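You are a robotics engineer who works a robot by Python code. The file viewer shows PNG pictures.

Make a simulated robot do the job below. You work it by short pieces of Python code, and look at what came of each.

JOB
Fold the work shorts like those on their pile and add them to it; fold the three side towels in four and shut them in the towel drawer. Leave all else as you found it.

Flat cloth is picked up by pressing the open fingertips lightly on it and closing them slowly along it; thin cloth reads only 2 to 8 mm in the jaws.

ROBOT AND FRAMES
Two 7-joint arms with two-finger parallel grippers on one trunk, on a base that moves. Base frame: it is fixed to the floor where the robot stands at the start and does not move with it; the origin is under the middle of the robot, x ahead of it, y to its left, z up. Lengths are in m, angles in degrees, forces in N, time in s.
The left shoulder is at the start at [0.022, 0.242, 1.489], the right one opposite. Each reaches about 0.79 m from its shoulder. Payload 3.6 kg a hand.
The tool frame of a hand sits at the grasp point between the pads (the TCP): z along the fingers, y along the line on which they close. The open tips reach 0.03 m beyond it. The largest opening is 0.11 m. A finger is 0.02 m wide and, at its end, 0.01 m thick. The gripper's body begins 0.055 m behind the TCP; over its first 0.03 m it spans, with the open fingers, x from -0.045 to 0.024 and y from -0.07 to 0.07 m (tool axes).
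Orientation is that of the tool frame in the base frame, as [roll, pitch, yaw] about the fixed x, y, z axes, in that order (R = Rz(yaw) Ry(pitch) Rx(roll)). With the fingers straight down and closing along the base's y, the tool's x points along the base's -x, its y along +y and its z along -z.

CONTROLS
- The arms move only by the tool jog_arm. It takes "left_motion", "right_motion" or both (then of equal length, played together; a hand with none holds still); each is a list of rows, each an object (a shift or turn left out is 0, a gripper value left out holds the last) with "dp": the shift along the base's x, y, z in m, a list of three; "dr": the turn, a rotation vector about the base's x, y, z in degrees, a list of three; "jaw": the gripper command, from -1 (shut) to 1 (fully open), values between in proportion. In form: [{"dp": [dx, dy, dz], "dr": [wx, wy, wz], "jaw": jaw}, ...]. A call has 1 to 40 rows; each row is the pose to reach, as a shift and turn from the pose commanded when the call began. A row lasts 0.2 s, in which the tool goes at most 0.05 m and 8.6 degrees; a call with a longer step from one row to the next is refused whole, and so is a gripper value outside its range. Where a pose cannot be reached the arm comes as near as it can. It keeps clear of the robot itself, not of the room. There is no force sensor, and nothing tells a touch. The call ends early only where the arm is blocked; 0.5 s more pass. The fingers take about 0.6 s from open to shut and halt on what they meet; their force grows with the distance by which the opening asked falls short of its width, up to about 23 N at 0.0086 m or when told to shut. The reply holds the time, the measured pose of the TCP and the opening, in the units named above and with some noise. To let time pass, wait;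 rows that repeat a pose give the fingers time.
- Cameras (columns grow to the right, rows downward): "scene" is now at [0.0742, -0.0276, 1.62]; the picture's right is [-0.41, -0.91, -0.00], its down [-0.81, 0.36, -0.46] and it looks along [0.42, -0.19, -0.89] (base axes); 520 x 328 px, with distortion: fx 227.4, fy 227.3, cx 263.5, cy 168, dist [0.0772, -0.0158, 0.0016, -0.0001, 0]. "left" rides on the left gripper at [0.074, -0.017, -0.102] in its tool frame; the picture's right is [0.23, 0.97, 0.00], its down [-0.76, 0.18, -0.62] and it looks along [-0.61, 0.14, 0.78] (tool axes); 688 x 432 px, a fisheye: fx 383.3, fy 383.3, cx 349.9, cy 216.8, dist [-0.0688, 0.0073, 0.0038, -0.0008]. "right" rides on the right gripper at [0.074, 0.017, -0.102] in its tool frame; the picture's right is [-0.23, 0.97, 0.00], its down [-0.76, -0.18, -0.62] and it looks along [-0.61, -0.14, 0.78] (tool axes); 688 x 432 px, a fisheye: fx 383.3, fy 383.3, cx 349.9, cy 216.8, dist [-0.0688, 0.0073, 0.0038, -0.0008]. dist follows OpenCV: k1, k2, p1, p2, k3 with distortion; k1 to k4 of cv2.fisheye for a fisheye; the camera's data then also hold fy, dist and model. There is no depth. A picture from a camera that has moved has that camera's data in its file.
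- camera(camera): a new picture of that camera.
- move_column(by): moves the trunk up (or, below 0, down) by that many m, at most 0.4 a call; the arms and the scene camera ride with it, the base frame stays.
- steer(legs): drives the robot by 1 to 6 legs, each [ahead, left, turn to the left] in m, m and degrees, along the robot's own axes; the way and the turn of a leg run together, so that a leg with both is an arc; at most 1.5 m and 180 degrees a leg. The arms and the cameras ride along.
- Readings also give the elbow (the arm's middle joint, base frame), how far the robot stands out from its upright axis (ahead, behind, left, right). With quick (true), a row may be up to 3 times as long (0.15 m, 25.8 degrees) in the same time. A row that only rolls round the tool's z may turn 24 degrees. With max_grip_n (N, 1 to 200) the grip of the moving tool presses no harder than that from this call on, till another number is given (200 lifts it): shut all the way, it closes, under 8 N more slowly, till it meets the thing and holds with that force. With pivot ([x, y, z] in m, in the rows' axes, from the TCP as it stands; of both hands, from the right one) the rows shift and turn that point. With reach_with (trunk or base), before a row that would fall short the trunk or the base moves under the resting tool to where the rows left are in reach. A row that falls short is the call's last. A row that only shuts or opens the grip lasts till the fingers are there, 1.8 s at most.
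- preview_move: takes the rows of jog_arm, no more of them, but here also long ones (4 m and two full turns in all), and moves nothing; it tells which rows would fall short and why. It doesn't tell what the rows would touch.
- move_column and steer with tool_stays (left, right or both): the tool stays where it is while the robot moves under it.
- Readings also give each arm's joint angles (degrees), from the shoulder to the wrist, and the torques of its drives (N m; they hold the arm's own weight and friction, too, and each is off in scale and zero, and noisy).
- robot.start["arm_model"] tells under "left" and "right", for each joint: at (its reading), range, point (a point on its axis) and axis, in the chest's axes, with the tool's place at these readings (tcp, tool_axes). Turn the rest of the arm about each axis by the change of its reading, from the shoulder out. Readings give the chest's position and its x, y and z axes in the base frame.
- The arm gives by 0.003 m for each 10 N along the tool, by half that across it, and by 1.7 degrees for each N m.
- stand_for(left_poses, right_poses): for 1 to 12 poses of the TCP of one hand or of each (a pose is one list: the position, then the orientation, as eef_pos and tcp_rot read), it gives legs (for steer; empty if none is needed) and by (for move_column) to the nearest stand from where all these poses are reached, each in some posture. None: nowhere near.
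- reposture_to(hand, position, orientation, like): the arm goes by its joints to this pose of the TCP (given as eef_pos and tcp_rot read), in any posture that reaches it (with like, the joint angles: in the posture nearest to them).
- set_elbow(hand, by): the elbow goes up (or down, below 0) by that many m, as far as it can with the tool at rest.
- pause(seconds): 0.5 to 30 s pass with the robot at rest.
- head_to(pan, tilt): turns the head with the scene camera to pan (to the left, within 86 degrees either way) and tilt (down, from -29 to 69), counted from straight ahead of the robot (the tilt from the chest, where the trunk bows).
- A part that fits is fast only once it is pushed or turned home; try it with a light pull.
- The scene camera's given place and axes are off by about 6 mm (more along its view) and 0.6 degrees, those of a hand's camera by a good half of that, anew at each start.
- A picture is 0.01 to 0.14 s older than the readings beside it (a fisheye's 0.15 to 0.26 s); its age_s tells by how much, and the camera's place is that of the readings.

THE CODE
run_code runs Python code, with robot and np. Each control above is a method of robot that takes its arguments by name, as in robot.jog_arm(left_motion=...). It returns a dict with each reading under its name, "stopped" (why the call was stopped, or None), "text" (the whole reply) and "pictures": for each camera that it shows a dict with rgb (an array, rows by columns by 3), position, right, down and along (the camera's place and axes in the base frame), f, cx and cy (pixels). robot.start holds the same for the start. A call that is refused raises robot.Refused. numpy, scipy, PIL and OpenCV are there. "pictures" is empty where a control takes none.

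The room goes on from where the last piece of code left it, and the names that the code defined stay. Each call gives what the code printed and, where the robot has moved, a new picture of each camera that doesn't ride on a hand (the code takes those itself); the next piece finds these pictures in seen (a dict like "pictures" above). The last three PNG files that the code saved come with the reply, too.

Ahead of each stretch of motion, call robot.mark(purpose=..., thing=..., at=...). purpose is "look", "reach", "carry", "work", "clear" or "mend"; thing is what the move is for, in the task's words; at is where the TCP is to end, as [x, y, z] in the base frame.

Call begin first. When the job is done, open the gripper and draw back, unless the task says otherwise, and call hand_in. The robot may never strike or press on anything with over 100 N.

Request:
begin()

```text
The code runs in /workdir/runs/start0.
clock: 0.0
left_eef_pos: [0.2823, -0.039, 0.956]
left_tcp_rot: [180.0, 0.0, -180.0]
left_grip_width: 0.1102
left_joint angles: [13.7, -5.3, -54.4, 74.5, 40.7, -104.8, 86.8]
left_joint torques: [7.2, -7.19, 1.14, 6.4, 0.02, -0.03, 0.04]
left_elbow: [0.1107, 0.1902, 1.1916]
right_eef_pos: [0.2604, -0.3745, 0.9551]
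right_tcp_rot: [-179.9, 0.0, -179.9]
right_grip_width: 0.11
right_joint angles: [-8.6, 48.1, -25.4, 98.2, 63.1, -81.7, 48.0]
right_joint torques: [4.49, 5.82, 4.37, 5.98, 0.01, 0.0, 0.05]
right_elbow: [0.014, -0.4651, 1.2668]
trunk travel left (down, up): [-0.602, 0.161]
robot x, y, heading: [0.0002, -0.0015, 0.0]
stands out: [0.336, 0.27, 0.301, 0.543]
chest position: [0.0023, -0.0004, 1.4876]
chest axes: [[1.0, 0.0, -0.007], [0.0, 1.0, 0.0002], [0.007, -0.0002, 1.0]]
head pan, tilt: [-24.2, 62.4]
at 0 s; pictures: scene
```

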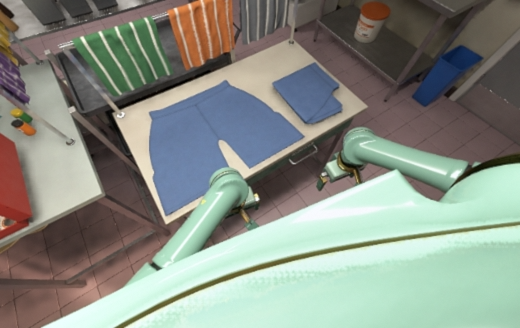

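```python
import json, cv2
from PIL import Image
print({k:(v if k!='pictures' else list(v.keys())) for k,v in robot.start.items() if k not in('text',)})
p=robot.start['pictures']['scene']
print({k:v for k,v in p.items() if k!='rgb'})
def save(p,name,s=1):
    im=Image.fromarray(p['rgb'])
    if s!=1: im=im.resize((int(im.width*s),int(im.height*s)),Image.BICUBIC)
    im.save(name)
save(p,'s0.png',3)
for c in('left','right'):
    r=robot.camera(camera=c)
    save(r['pictures'][c],c+'.png',1.5)
    print({k:v for k,v in r['pictures'][c].items() if k!='rgb'})
```

```text
{'stopped': None, 'clock': 0.0, 'left_eef_pos': [0.2823, -0.039, 0.956], 'left_tcp_rot': [180.0, 0.0, -180.0], 'left_grip_width': 0.1102, 'left_joint angles': [13.7, -5.3, -54.4, 74.5, 40.7, -104.8, 86.8], 'left_joint torques': [7.2, -7.19, 1.14, 6.4, 0.02, -0.03, 0.04], 'left_elbow': [0.1107, 0.1902, 1.1916], 'right_eef_pos': [0.2604, -0.3745, 0.9551], 'right_tcp_rot': [-179.9, 0.0, -179.9], 'right_grip_width': 0.11, 'right_joint angles': [-8.6, 48.1, -25.4, 98.2, 63.1, -81.7, 48.0], 'right_joint torques': [4.49, 5.82, 4.37, 5.98, 0.01, 0.0, 0.05], 'right_elbow': [0.014, -0.4651, 1.2668], 'trunk travel left (down, up)': [-0.602, 0.161], 'robot x, y, heading': [0.0002, -0.0015, 0.0], 'stands out': [0.336, 0.27, 0.301, 0.543], 'chest position': [0.0023, -0.0004, 1.4876], 'chest axes': [[1.0, 0.0, -0.007], [0.0, 1.0, 0.0002], [0.007, -0.0002, 1.0]], 'head pan, tilt': [-24.2, 62.4], 'pictures': ['scene', 'right', 'left'], 'arm_model': {'left': {'at': [13.68, -5.34, -54.41, 74.46, 40.72, -104.78, 86.76], 'range': [[-66.0, 170.0], [-23.0, 147.0], [-147.0, 147.0], [2.0, 144.0], [-164.0, 164.0], [-164.0, 164.0], [-172.0, 172.0]], 'point': [[0.0197, 0.174, 0.0002], [0.0197, 0.242, 0.0002], [0.0417, 0.2333, -0.0903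], [0.1092, 0.1893, -0.2954], [0.166, 0.1189, -0.3294], [0.2816, -0.0388, -0.3402], [0.282, -0.0388, -0.3952]], 'axis': [[0.0, -1.0, 0.0002], [0.9716, 0.0, 0.2367], [-0.2356, 0.0932, 0.9674], [-0.8029, -0.5796, -0.1397], [-0.5907, 0.805, 0.0555], [-0.8678, -0.0495, 0.4945], [-0.0065, -0.0005, 1.0]], 'slides': [False, False, False, False, False, False, False], 'tcp': [0.2829, -0.0387, -0.5302], 'tool_axes': [[-1.0, -0.0003, -0.0065], [-0.0003, 1.0, 0.0005], [0.0065, 0.0005, -1.0]]}, 'right': {'at': [-8.6, 48.12, -25.4, 98.2, 63.08, -81.73, 48.01], 'range': [[-66.0, 170.0], [-23.0, 147.0], [-147.0, 147.0], [2.0, 144.0], [-164.0, 164.0], [-164.0, 164.0], [-172.0, 172.0]], 'point': [[0.0197, -0.1734, 0.0003], [0.0197, -0.2414, 0.0003], [0.0104, -0.3111, -0.0615], [0.0132, -0.4654, -0.2187], [0.0923, -0.4498, -0.2721], [0.259, -0.3735, -0.3411], [0.2594, -0.3736, -0.396]], 'axis': [[0.0, -1.0, 0.0002], [-0.9888, 0.0, 0.1494], [-0.0997, -0.7447, -0.6599], [0.5246, -0.6029, 0.6011], [0.8511, 0.3895, -0.3521], [0.6482, -0.5792, -0.4943], [0.0077, -0.0015, -1.0]], 'slides': [False, False, False, False, False, False, False], 'tcp': [0.2605, -0.3738, -0.531], 'tool_axes': [[-1.0, -0.0014, -0.0077], [-0.0014, 1.0, -0.0015], [0.0077, -0.0015, -1.0]]}}}
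{'position': array([ 0.0742, -0.0276,  1.62  ]), 'right': array([-4.101e-01, -9.121e-01, -1.000e-04]), 'down': array([-0.8084,  0.3635, -0.463 ]), 'along': array([ 0.4223, -0.1898, -0.8864]), 'f': 227.4, 'cx': 263.5, 'cy': 168.0, 'fy': 227.3, 'dist': array([ 0.0772, -0.0158,  0.0016, -0.0001,  0.    ]), 'model': 'radial', 'age_s': 0.04}
{'position': array([ 0.209 , -0.0572,  1.0585]), 'right': array([-2.272e-01,  9.739e-01, -2.000e-04]), 'down': array([0.7632, 0.1783, 0.6211]), 'along': array([ 0.6049,  0.141 , -0.7837]), 'f': 383.3, 'cx': 349.9, 'cy': 216.8, 'fy': 383.3, 'dist': array([-0.0688,  0.0073,  0.0038, -0.0008]), 'model': 'fisheye', 'age_s': 0.211}
{'position': array([ 0.1836, -0.3563,  1.0564]), 'right': array([ 0.2257,  0.9742, -0.0014]), 'down': array([ 0.7615, -0.1755,  0.6239]), 'along': array([ 0.6076, -0.1419, -0.7815]), 'f': 383.3, 'cx': 349.9, 'cy': 216.8, 'fy': 383.3, 'dist': array([-0.0688,  0.0073,  0.0038, -0.0008]), 'model': 'fisheye', 'age_s': 0.244}
at 0 s; pictures: s0.png, left.png, right.png
```

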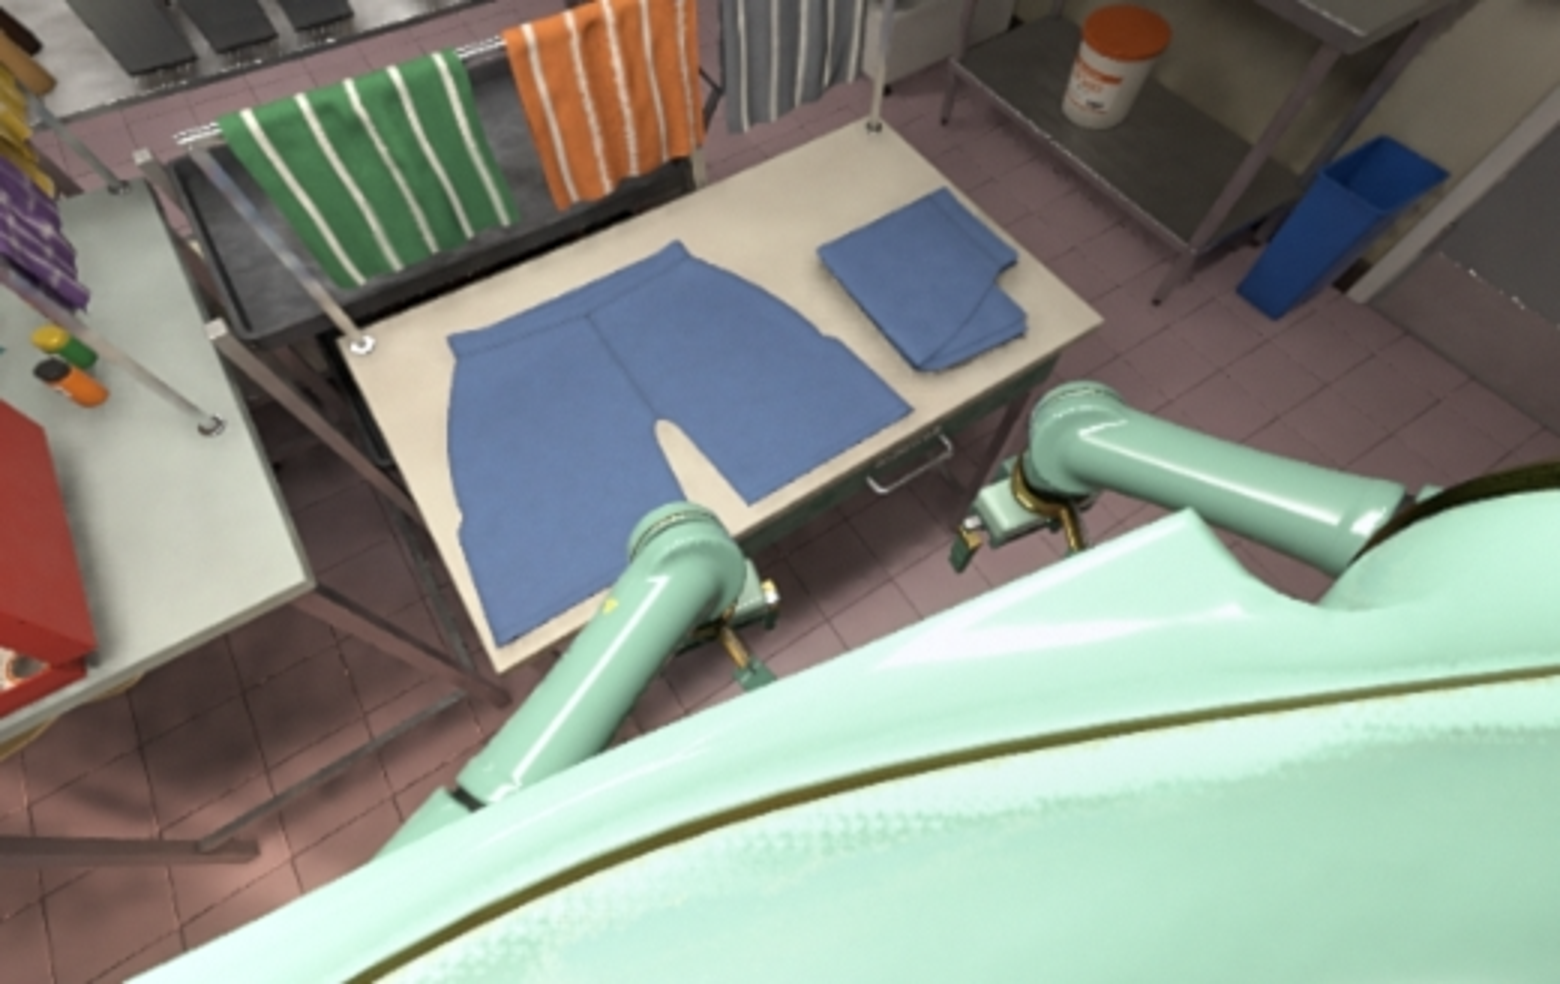

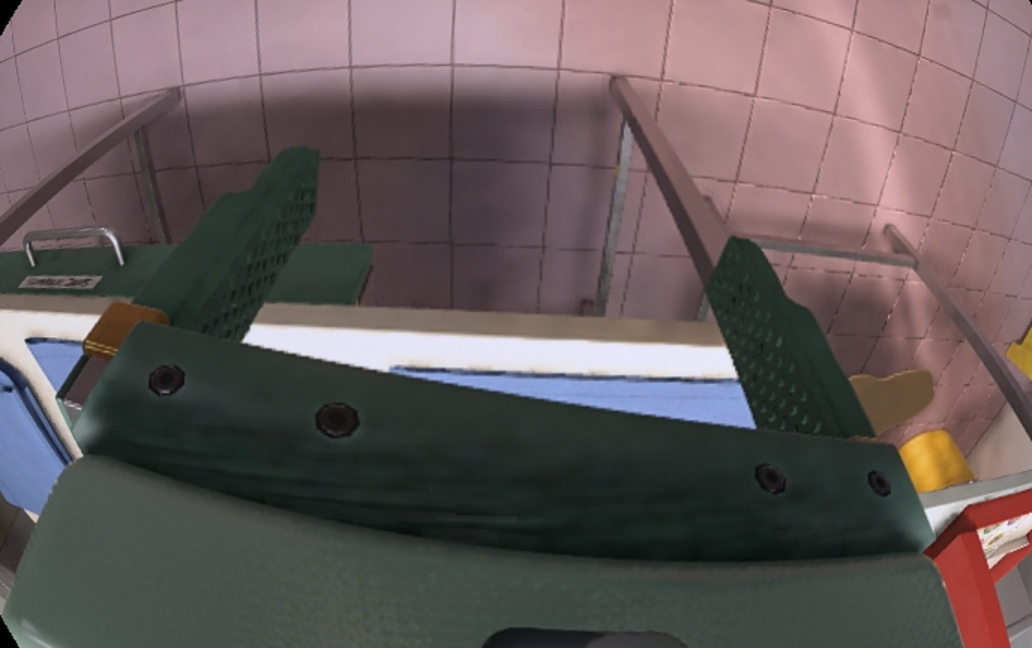

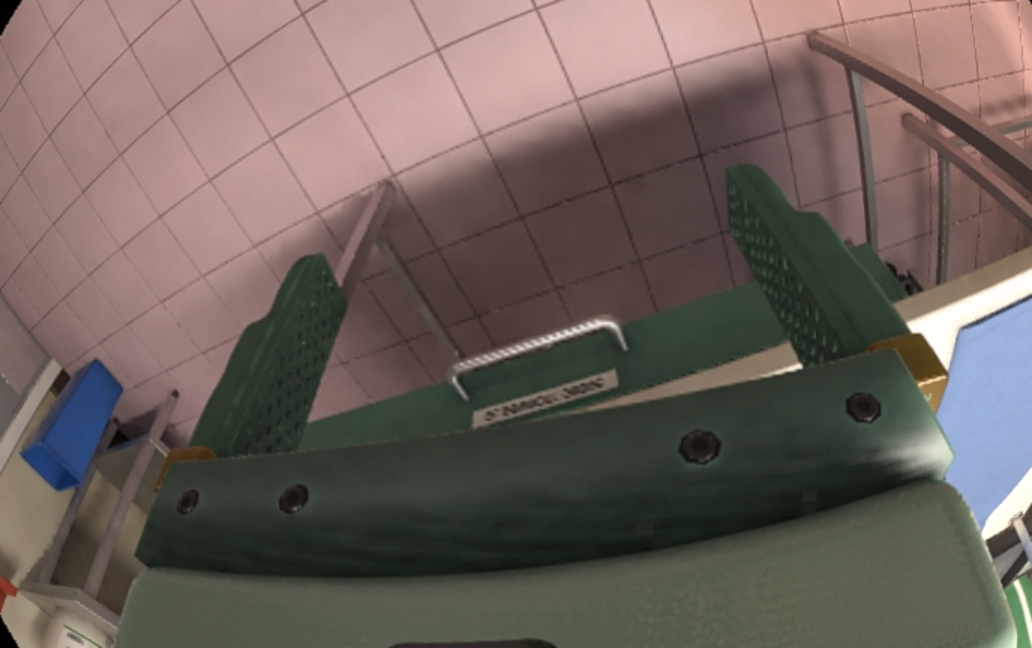

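```python
import numpy as np
from scipy.spatial.transform import Rotation as Rot
def Rcam(p): return np.array([p['right'],p['down'],p['along']]).T
def Kmat(p): return np.array([[p['f'],0,p['cx']],[0,p.get('fy',p['f']),p['cy']],[0,0,1.]])
def ray(p,uv):
    uv=np.array(uv,float).reshape(-1,1,2)
    if p['model']=='fisheye': n=cv2.fisheye.undistortPoints(uv,Kmat(p),np.array(p['dist'],float))
    else: n=cv2.undistortPointsIter(uv,Kmat(p),np.array(p['dist'],float),None,None,(3,50,1e-9))
    n=n.reshape(-1,2); d=np.c_[n,np.ones(len(n))]@Rcam(p).T
    d/=np.linalg.norm(d,axis=1)[:,None]
    return d if len(d)>1 else d[0]
def onplane(p,uv,z=None,x=None,y=None):
    d=np.atleast_2d(ray(p,uv)); o=np.array(p['position'])
    if z is not None: t=(z-o[2])/d[:,2]
    elif x is not None: t=(x-o[0])/d[:,0]
    else: t=(y-o[1])/d[:,1]
    r=o+d*t[:,None]
    return r if len(r)>1 else r[0]
def proj(p,P):
    P=np.array(P,float); sh=P.shape[:-1]; P=P.reshape(-1,3)
    c=(P-np.array(p['position']))@Rcam(p)
    if p['model']=='fisheye':
        r=np.hypot(c[:,0],c[:,1]); th=np.arctan2(r,c[:,2]); k=p['dist']
        td=th*(1+k[0]*th**2+k[1]*th**4+k[2]*th**6+k[3]*th**8)
        s=td/np.maximum(r,1e-9); x=c[:,0]*s; y=c[:,1]*s; bad=th>1.4
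    else:
        z=np.maximum(c[:,2],1e-6); a=c[:,0]/z; b=c[:,1]/z; r2=a*a+b*b; k1,k2,p1,p2,k3=p['dist']
        f=1+k1*r2+k2*r2**2+k3*r2**3
        x=a*f+2*p1*a*b+p2*(r2+2*a*a); y=b*f+p1*(r2+2*b*b)+2*p2*a*b; bad=(c[:,2]<0.02)|(r2>3.2)
    uv=np.c_[x*p['f']+p['cx'],y*p.get('fy',p['f'])+p['cy']]
    uv[bad]=-1000
    return uv.reshape(sh+(2,))
def tri(*obs):
    A=np.zeros((3,3));b=np.zeros(3)
    for p,uv in obs:
        d=ray(p,uv);M=np.eye(3)-np.outer(d,d);A+=M;b+=M@np.array(p['position'])
    X=np.linalg.solve(A,b)
    res=[float(np.linalg.norm(np.cross(X-np.array(p['position']),ray(p,uv)))) for p,uv in obs]
    return X.round(4),np.round(res,4)
def topview(p,z,xr=(0.3,1.05),yr=(-0.8,0.5),s=1000,name=None,grid=0.05,pts=None):
    xs=np.arange(xr[1],xr[0],-1/s); ys=np.arange(yr[1],yr[0],-1/s)
    X,Y=np.meshgrid(xs,ys,indexing='ij'); uv=proj(p,np.stack([X,Y,np.full_like(X,z)],-1)).astype(np.float32)
    im=cv2.remap(p['rgb'],uv[...,0],uv[...,1],cv2.INTER_CUBIC)
    raw=im.copy()
    if grid:
        ov=im.copy()
        for x in np.arange(np.ceil(xr[0]/grid)*grid,xr[1],grid):
            r=int(round((xr[1]-x)*s)); cv2.line(ov,(0,r),(im.shape[1],r),(255,255,0),1)
        for y in np.arange(np.ceil(yr[0]/grid)*grid,yr[1],grid):
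            c=int(round((yr[1]-y)*s)); cv2.line(ov,(c,0),(c,im.shape[0]),(255,255,0),1)
        im=cv2.addWeighted(ov,0.3,im,0.7,0)
        for x in np.arange(np.ceil(xr[0]/grid)*grid,xr[1],grid):
            r=int(round((xr[1]-x)*s)); cv2.putText(im,'%.2f'%x,(2,r-2),0,0.4,(255,0,0),1)
        for y in np.arange(np.ceil(yr[0]/grid)*grid,yr[1],grid):
            c=int(round((yr[1]-y)*s)); cv2.putText(im,'%.2f'%y,(c-16,12),0,0.38,(255,0,0),1)
    if pts is not None:
        for q in pts: cv2.circle(im,(int(round((yr[1]-q[1])*s)),int(round((xr[1]-q[0])*s))),3,(255,0,0),-1)
    if name: Image.fromarray(im).save(name)
    return raw
def crop(p,box,s,name,rot=False):
    im=Image.fromarray(p['rgb']).crop(box); im=im.resize((int(im.width*s),int(im.height*s)),Image.BICUBIC)
    if rot: im=im.rotate(180)
    im.save(name)
S0=robot.start['pictures']['scene']; L0=robot.start['pictures']['left']; R0=robot.start['pictures']['right']
# pixel coords: (zoomed+0.5)/s-0.5
def z3(u,v,s=3): return ((u+.5)/s-.5,(v+.5)/s-.5)
print('hem inner left leg?',)
print('handle a',tri((S0,z3(878,491)),(R0,z3(612,320,1.5)),(L0,z3(110,233,1.5))))
print('handle b',tri((S0,z3(950,453)),(R0,z3(452,371,1.5)),(L0,z3(27,236,1.5))))
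print('hem corner',tri((S0,z3(913,410)),(L0,z3(25,339,1.5))))
print('hem corner2',tri((S0,z3(750,506)),(R0,z3(958,327,1.5))))
crop(R0,(280,190,440,310),6,'a.png',True)
crop(L0,(0,130,120,220),8,'b.png',True)
crop(S0,(260,50,360,140),10,'c.png')
```

```text
hem inner left leg?
handle a (array([ 0.4597, -0.353 ,  0.7205]), array([0.0119, 0.0042, 0.0091]))
handle b (array([ 0.4779, -0.484 ,  0.7209]), array([0.0079, 0.0015, 0.0066]))
hem corner (array([ 0.5258, -0.4297,  0.8046]), array([0.007, 0.007]))
hem corner2 (array([ 0.4372, -0.1332,  0.8485]), array([0.0241, 0.0241]))
at 0 s; pictures: a.png, b.png, c.png
```

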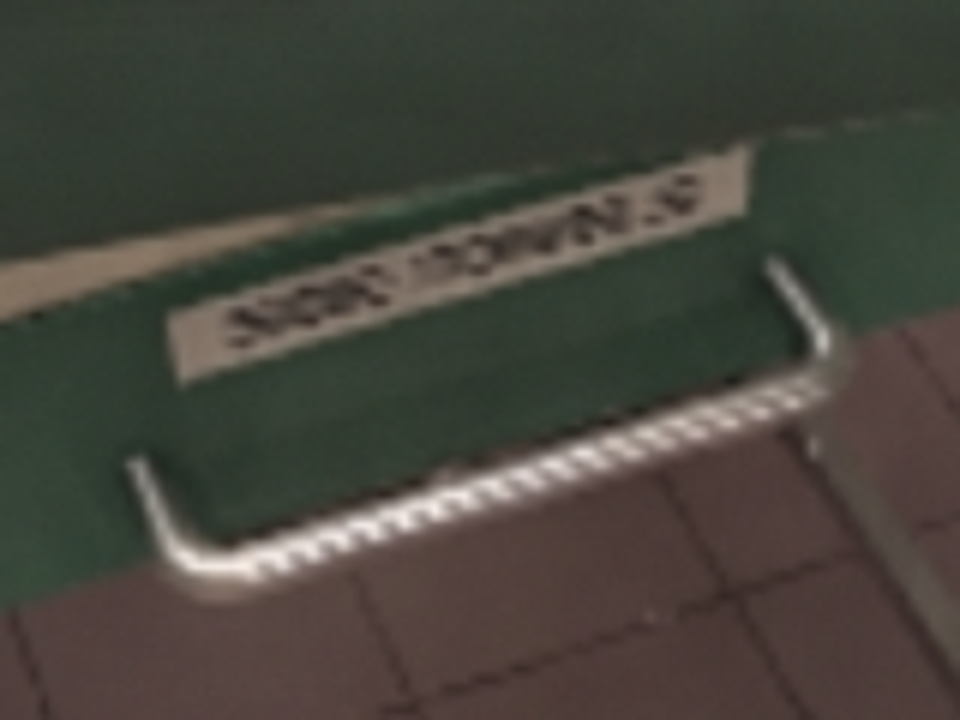

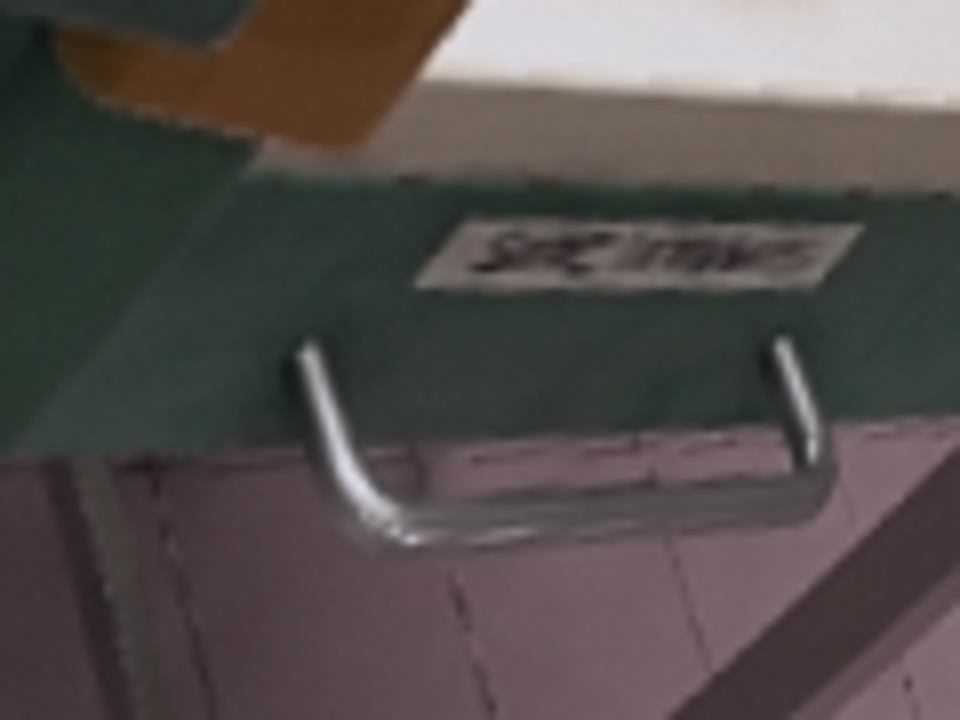

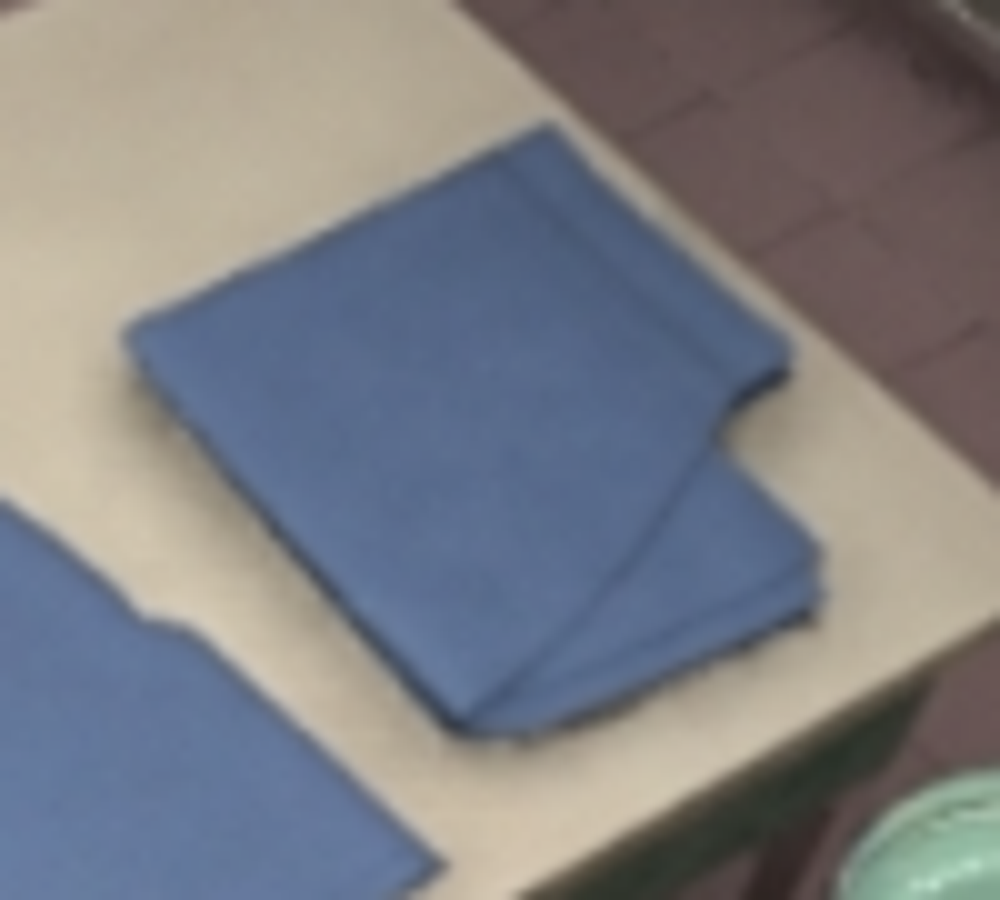

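```python
topview(S0,0.82,xr=(0.3,1.2),yr=(-0.95,0.5),name='a.png')
topview(L0,0.82,xr=(0.3,1.2),yr=(-0.95,0.5),name='b.png')
topview(R0,0.82,xr=(0.3,1.2),yr=(-0.95,0.5),name='c.png')
```

```text
at 0 s; pictures: a.png, b.png, c.png
```

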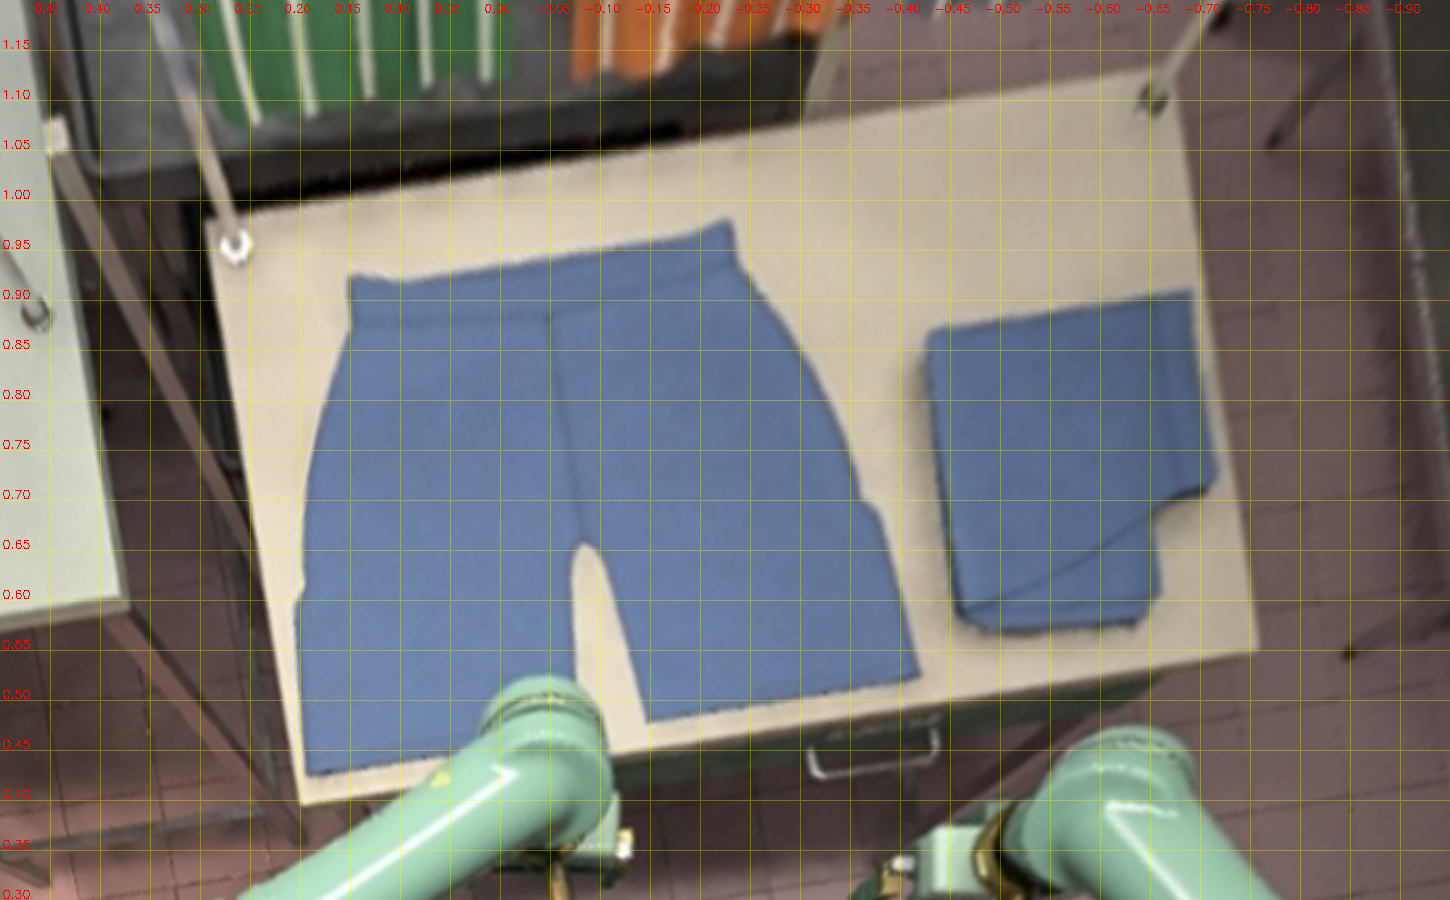

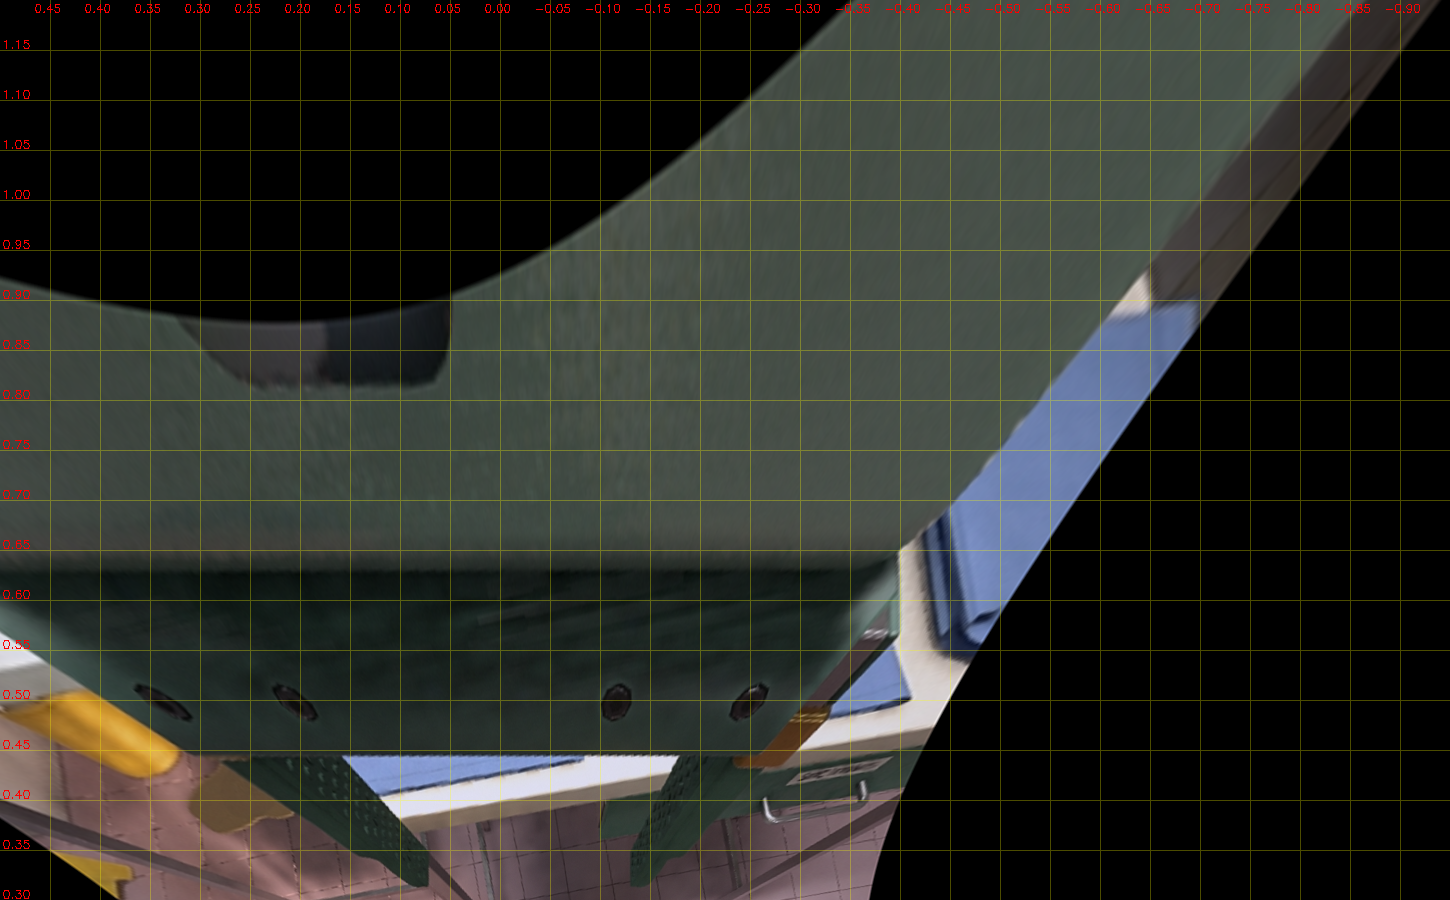

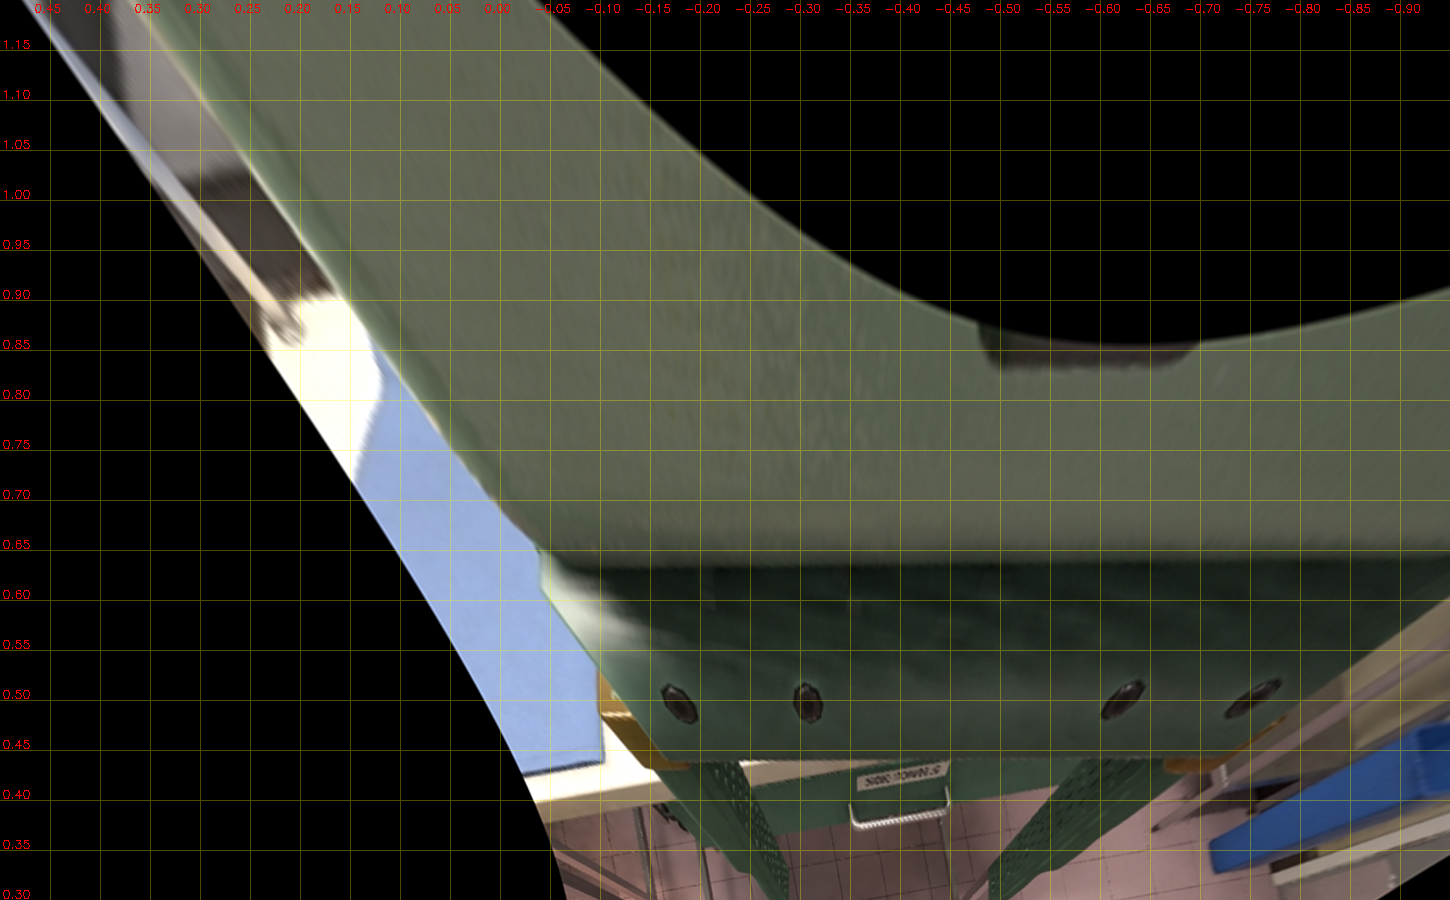

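```python
robot.mark(purpose="look",thing="side towels on the rail and the table",at=[0.2823,-0.039,0.956])
r=robot.head_to(pan=-3,tilt=38)
print(r['text'])
S1=robot.camera(camera='scene')['pictures']['scene']
save(S1,'a.png',3)
```

```text
clock: 1.3
left_eef_pos: [0.2823, -0.039, 0.956]
left_tcp_rot: [180.0, 0.0, -180.0]
left_grip_width: 0.1102
left_joint angles: [13.7, -5.3, -54.4, 74.5, 40.7, -104.8, 86.8]
left_joint torques: [7.07, -7.19, 1.28, 6.38, 0.02, -0.01, 0.05]
left_elbow: [0.1107, 0.1902, 1.1916]
right_eef_pos: [0.2604, -0.3745, 0.9551]
right_tcp_rot: [-179.9, 0.0, -179.9]
right_grip_width: 0.11
right_joint angles: [-8.6, 48.1, -25.4, 98.2, 63.1, -81.7, 48.0]
right_joint torques: [4.49, 5.9, 4.36, 5.85, 0.02, -0.03, 0.04]
right_elbow: [0.014, -0.4651, 1.2668]
trunk travel left (down, up): [-0.602, 0.161]
robot x, y, heading: [0.0002, -0.0015, 0.0]
stands out: [0.336, 0.27, 0.301, 0.543]
chest position: [0.0023, -0.0004, 1.4876]
chest axes: [[1.0, 0.0, -0.007], [0.0, 1.0, 0.0002], [0.007, -0.0002, 1.0]]
head pan, tilt: [-3.0, 38.1]
at 1 s; pictures: scene, a.png
```

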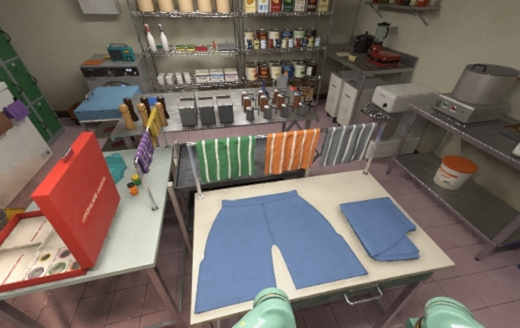

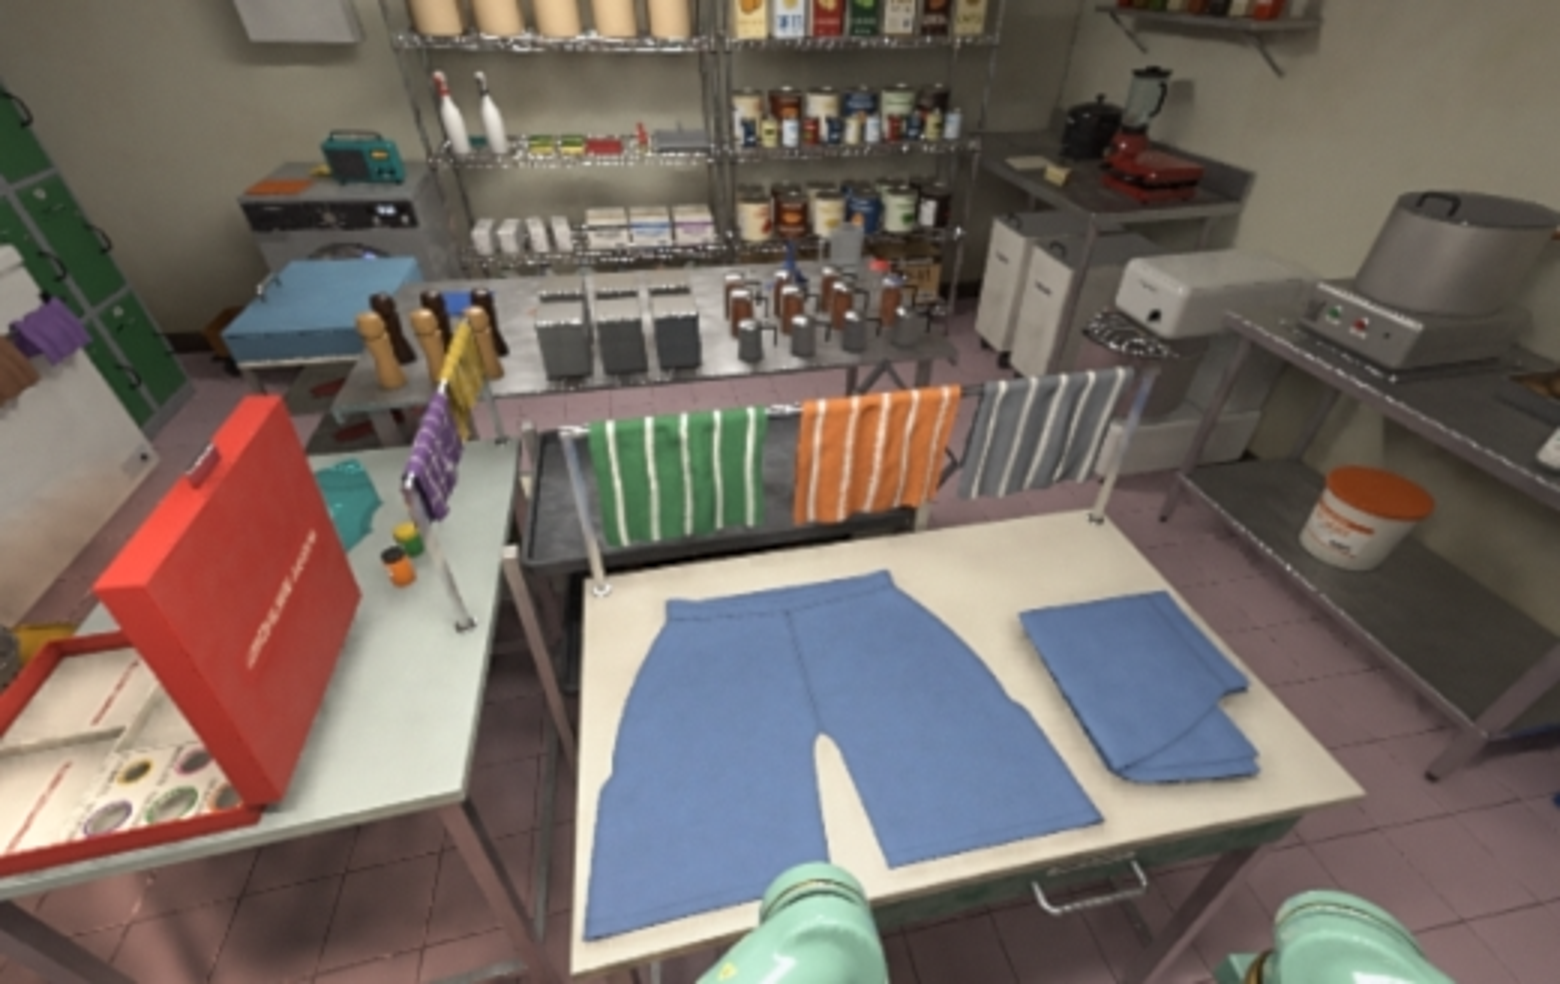

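```python
print({k:v for k,v in S1.items() if k!='rgb'})
for z in (0.78,0.80):
    print(z)
    print(onplane(S0,[z3(499,672),z3(1104,319),z3(880,113),z3(337,342),z3(362,346),z3(875,127)],z=z).round(3))
    print(onplane(S1,[z3(571,974),z3(1364,794),z3(1107,508),z3(583,579),z3(601,591),z3(1096,519)],z=z).round(3))
topview(S1,0.79,xr=(0.3,1.25),yr=(-0.95,0.5),name='a.png')
crop(S1,(170,110,400,210),6,'b.png')
crop(S1,(40,95,180,220),7,'c.png')
```

```text
{'position': array([ 0.1043, -0.0051,  1.6539]), 'right': array([-5.260e-02, -9.986e-01, -2.000e-04]), 'down': array([-0.616 ,  0.0326, -0.787 ]), 'along': array([ 0.786 , -0.0413, -0.6169]), 'f': 227.4, 'cx': 263.5, 'cy': 168.0, 'fy': 227.3, 'dist': array([ 0.0772, -0.0158,  0.0016, -0.0001,  0.    ]), 'model': 'radial', 'age_s': 0.052}
0.78
[[ 0.412  0.21   0.78 ]
 [ 0.575 -0.796  0.78 ]
 [ 1.182 -0.712  0.78 ]
 [ 1.018  0.312  0.78 ]
 [ 0.995  0.279  0.78 ]
 [ 1.15  -0.685  0.78 ]]
[[ 0.408  0.218  0.78 ]
 [ 0.57  -0.777  0.78 ]
 [ 1.175 -0.704  0.78 ]
 [ 1.021  0.325  0.78 ]
 [ 0.988  0.288  0.78 ]
 [ 1.141 -0.668  0.78 ]]
0.8
[[ 0.404  0.204  0.8  ]
 [ 0.563 -0.778  0.8  ]
 [ 1.156 -0.696  0.8  ]
 [ 0.995  0.303  0.8  ]
 [ 0.974  0.272  0.8  ]
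 [ 1.124 -0.669  0.8  ]]
[[ 0.401  0.213  0.8  ]
 [ 0.559 -0.76   0.8  ]
 [ 1.15  -0.688  0.8  ]
 [ 1.     0.317  0.8  ]
 [ 0.968  0.281  0.8  ]
 [ 1.117 -0.653  0.8  ]]
at 1 s; pictures: a.png, b.png, c.png
```

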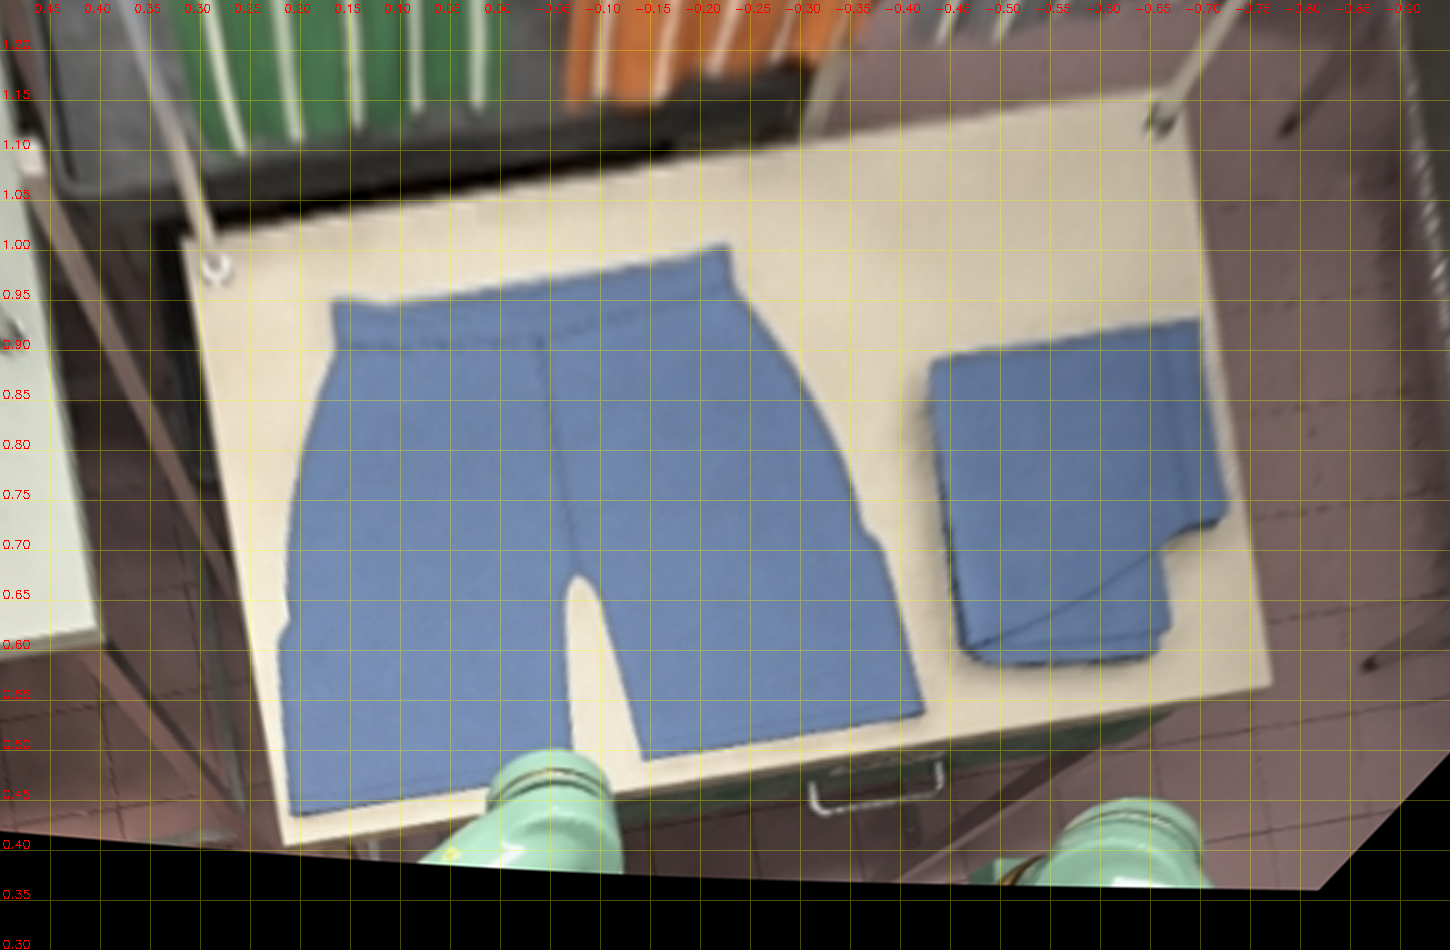

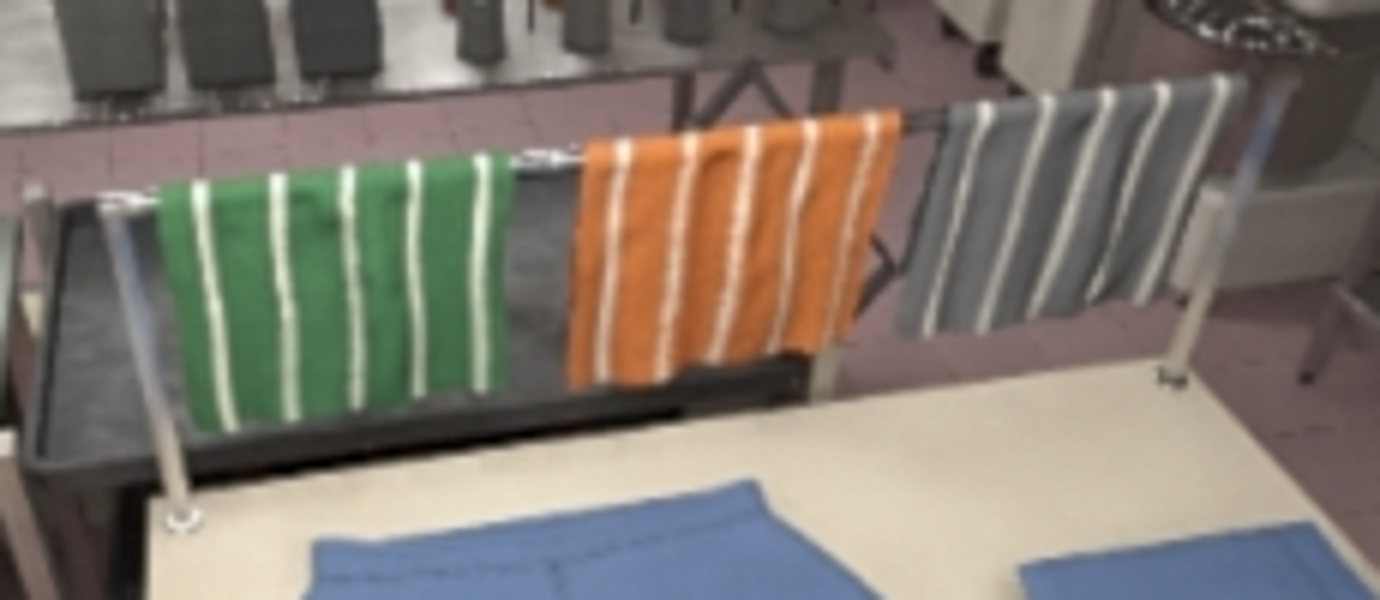

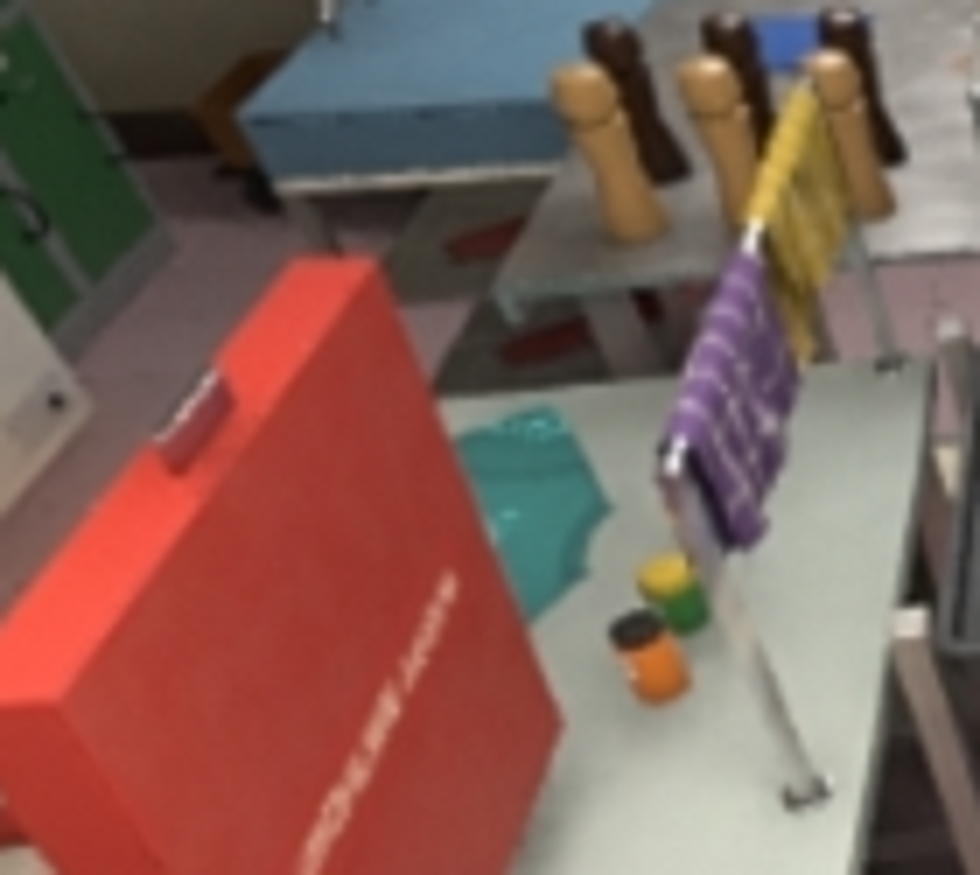

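```python
TH=np.radians(9.2); O=np.array([0.406,0.212,0.0]); ZT=0.79
def RT(): return Rot.from_euler('z',TH).as_matrix()
def T2B(p): return np.array(p,float)@RT().T+O
def B2T(p): return (np.array(p,float)-O)@RT()
def planeview(p,orig,ax_r,ax_d,rr,dr,s=1000,name=None,grid=0.05,pts=None,frame=True):
    # picture: columns along ax_r coordinate from rr[0] to rr[1]; rows from dr[0] to dr[1]
    a=np.linspace(rr[0],rr[1],int(round(abs(rr[1]-rr[0])*s))+1); b=np.linspace(dr[0],dr[1],int(round(abs(dr[1]-dr[0])*s))+1)
    B,A=np.meshgrid(b,a,indexing='ij')
    P=np.array(orig,float)+A[...,None]*np.array(ax_r,float)+B[...,None]*np.array(ax_d,float)
    uv=proj(p,T2B(P)).astype(np.float32)
    im=cv2.remap(p['rgb'],uv[...,0],uv[...,1],cv2.INTER_CUBIC); raw=im.copy()
    col=lambda x:int(round(abs(x-rr[0])*s)); row=lambda x:int(round(abs(x-dr[0])*s))
    if grid:
        ov=im.copy()
        gr=np.arange(np.ceil(min(rr)/grid-1e-6)*grid,max(rr),grid); gd=np.arange(np.ceil(min(dr)/grid-1e-6)*grid,max(dr),grid)
        for x in gr: cv2.line(ov,(col(x),0),(col(x),im.shape[0]),(255,255,0),1)
        for x in gd: cv2.line(ov,(0,row(x)),(im.shape[1],row(x)),(255,255,0),1)
        im=cv2.addWeighted(ov,0.28,im,0.72,0)
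        for x in gr: cv2.putText(im,'%.2f'%x,(col(x)-16,12),0,0.38,(255,0,0),1)
        for x in gd: cv2.putText(im,'%.2f'%x,(2,row(x)-2),0,0.4,(255,0,0),1)
    if pts is not None:
        for q in pts: cv2.circle(im,(col(q[0]),row(q[1])),3,(255,0,0),-1)
    if name: Image.fromarray(im).save(name)
    return raw
def top(p,z=None,ur=(0.7,-0.1),vr=(0.1,-1.1),s=1200,name='a.png',pts=None,grid=0.05):
    return planeview(p,[0,0,ZT if z is None else z],[0,1,0],[1,0,0],vr,ur,s,name,grid,None if pts is None else [(q[1],q[0]) for q in pts])
def front(p,u,zr=(1.25,0.7),vr=(0.1,-1.1),s=1200,name='b.png',grid=0.05):
    return planeview(p,[u,0,0],[0,1,0],[0,0,1],vr,zr,s,name,grid)
top(S1); front(S1,0.567); 
def ori(yaw=0,lean=0,side=0):
    # table-frame tool rotation: fingers down, closing along v; lean>0 points the fingers ahead; then yaw about z
    return Rot.from_euler('z',yaw,degrees=True)*Rot.from_euler('x',side,degrees=True)*Rot.from_euler('y',-lean,degrees=True)*Rot.from_euler('xyz',[180,0,180],degrees=True)
def pose(pT,R): return list(T2B(pT).round(4))+list((Rot.from_euler('z',TH)*R).as_euler('xyz',degrees=True).round(2))
for nm,L,Rr in [('waist down',[pose([0.5,-0.17,0.82],ori())],[pose([0.5,-0.5,0.82],ori())]),
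                ('waist lean30',[pose([0.5,-0.17,0.82],ori(0,30))],[pose([0.5,-0.5,0.82],ori(0,30))]),
                ('towel',[pose([0.55,-0.1,0.92],ori(0,60))],[pose([0.55,-0.33,0.92],ori(0,60))]),
                ('rail',[pose([0.567,-0.1,1.13],ori(0,0))],[pose([0.567,-0.33,1.13],ori(0,0))])]:
    r=robot.stand_for(left_poses=L,right_poses=Rr); print(nm,r['text'])
```

```text
waist down legs: None
by: None
waist lean30 legs: [[0.3, -0.3, 0.0], [0.0, 0.0, 15.0]]
by: -0.4
towel legs: [[0.225, -0.075, 0.0], [0.0, 0.0, 15.0]]
by: -0.4
rail legs: None
by: None
at 1 s; pictures: scene, a.png, b.png
```

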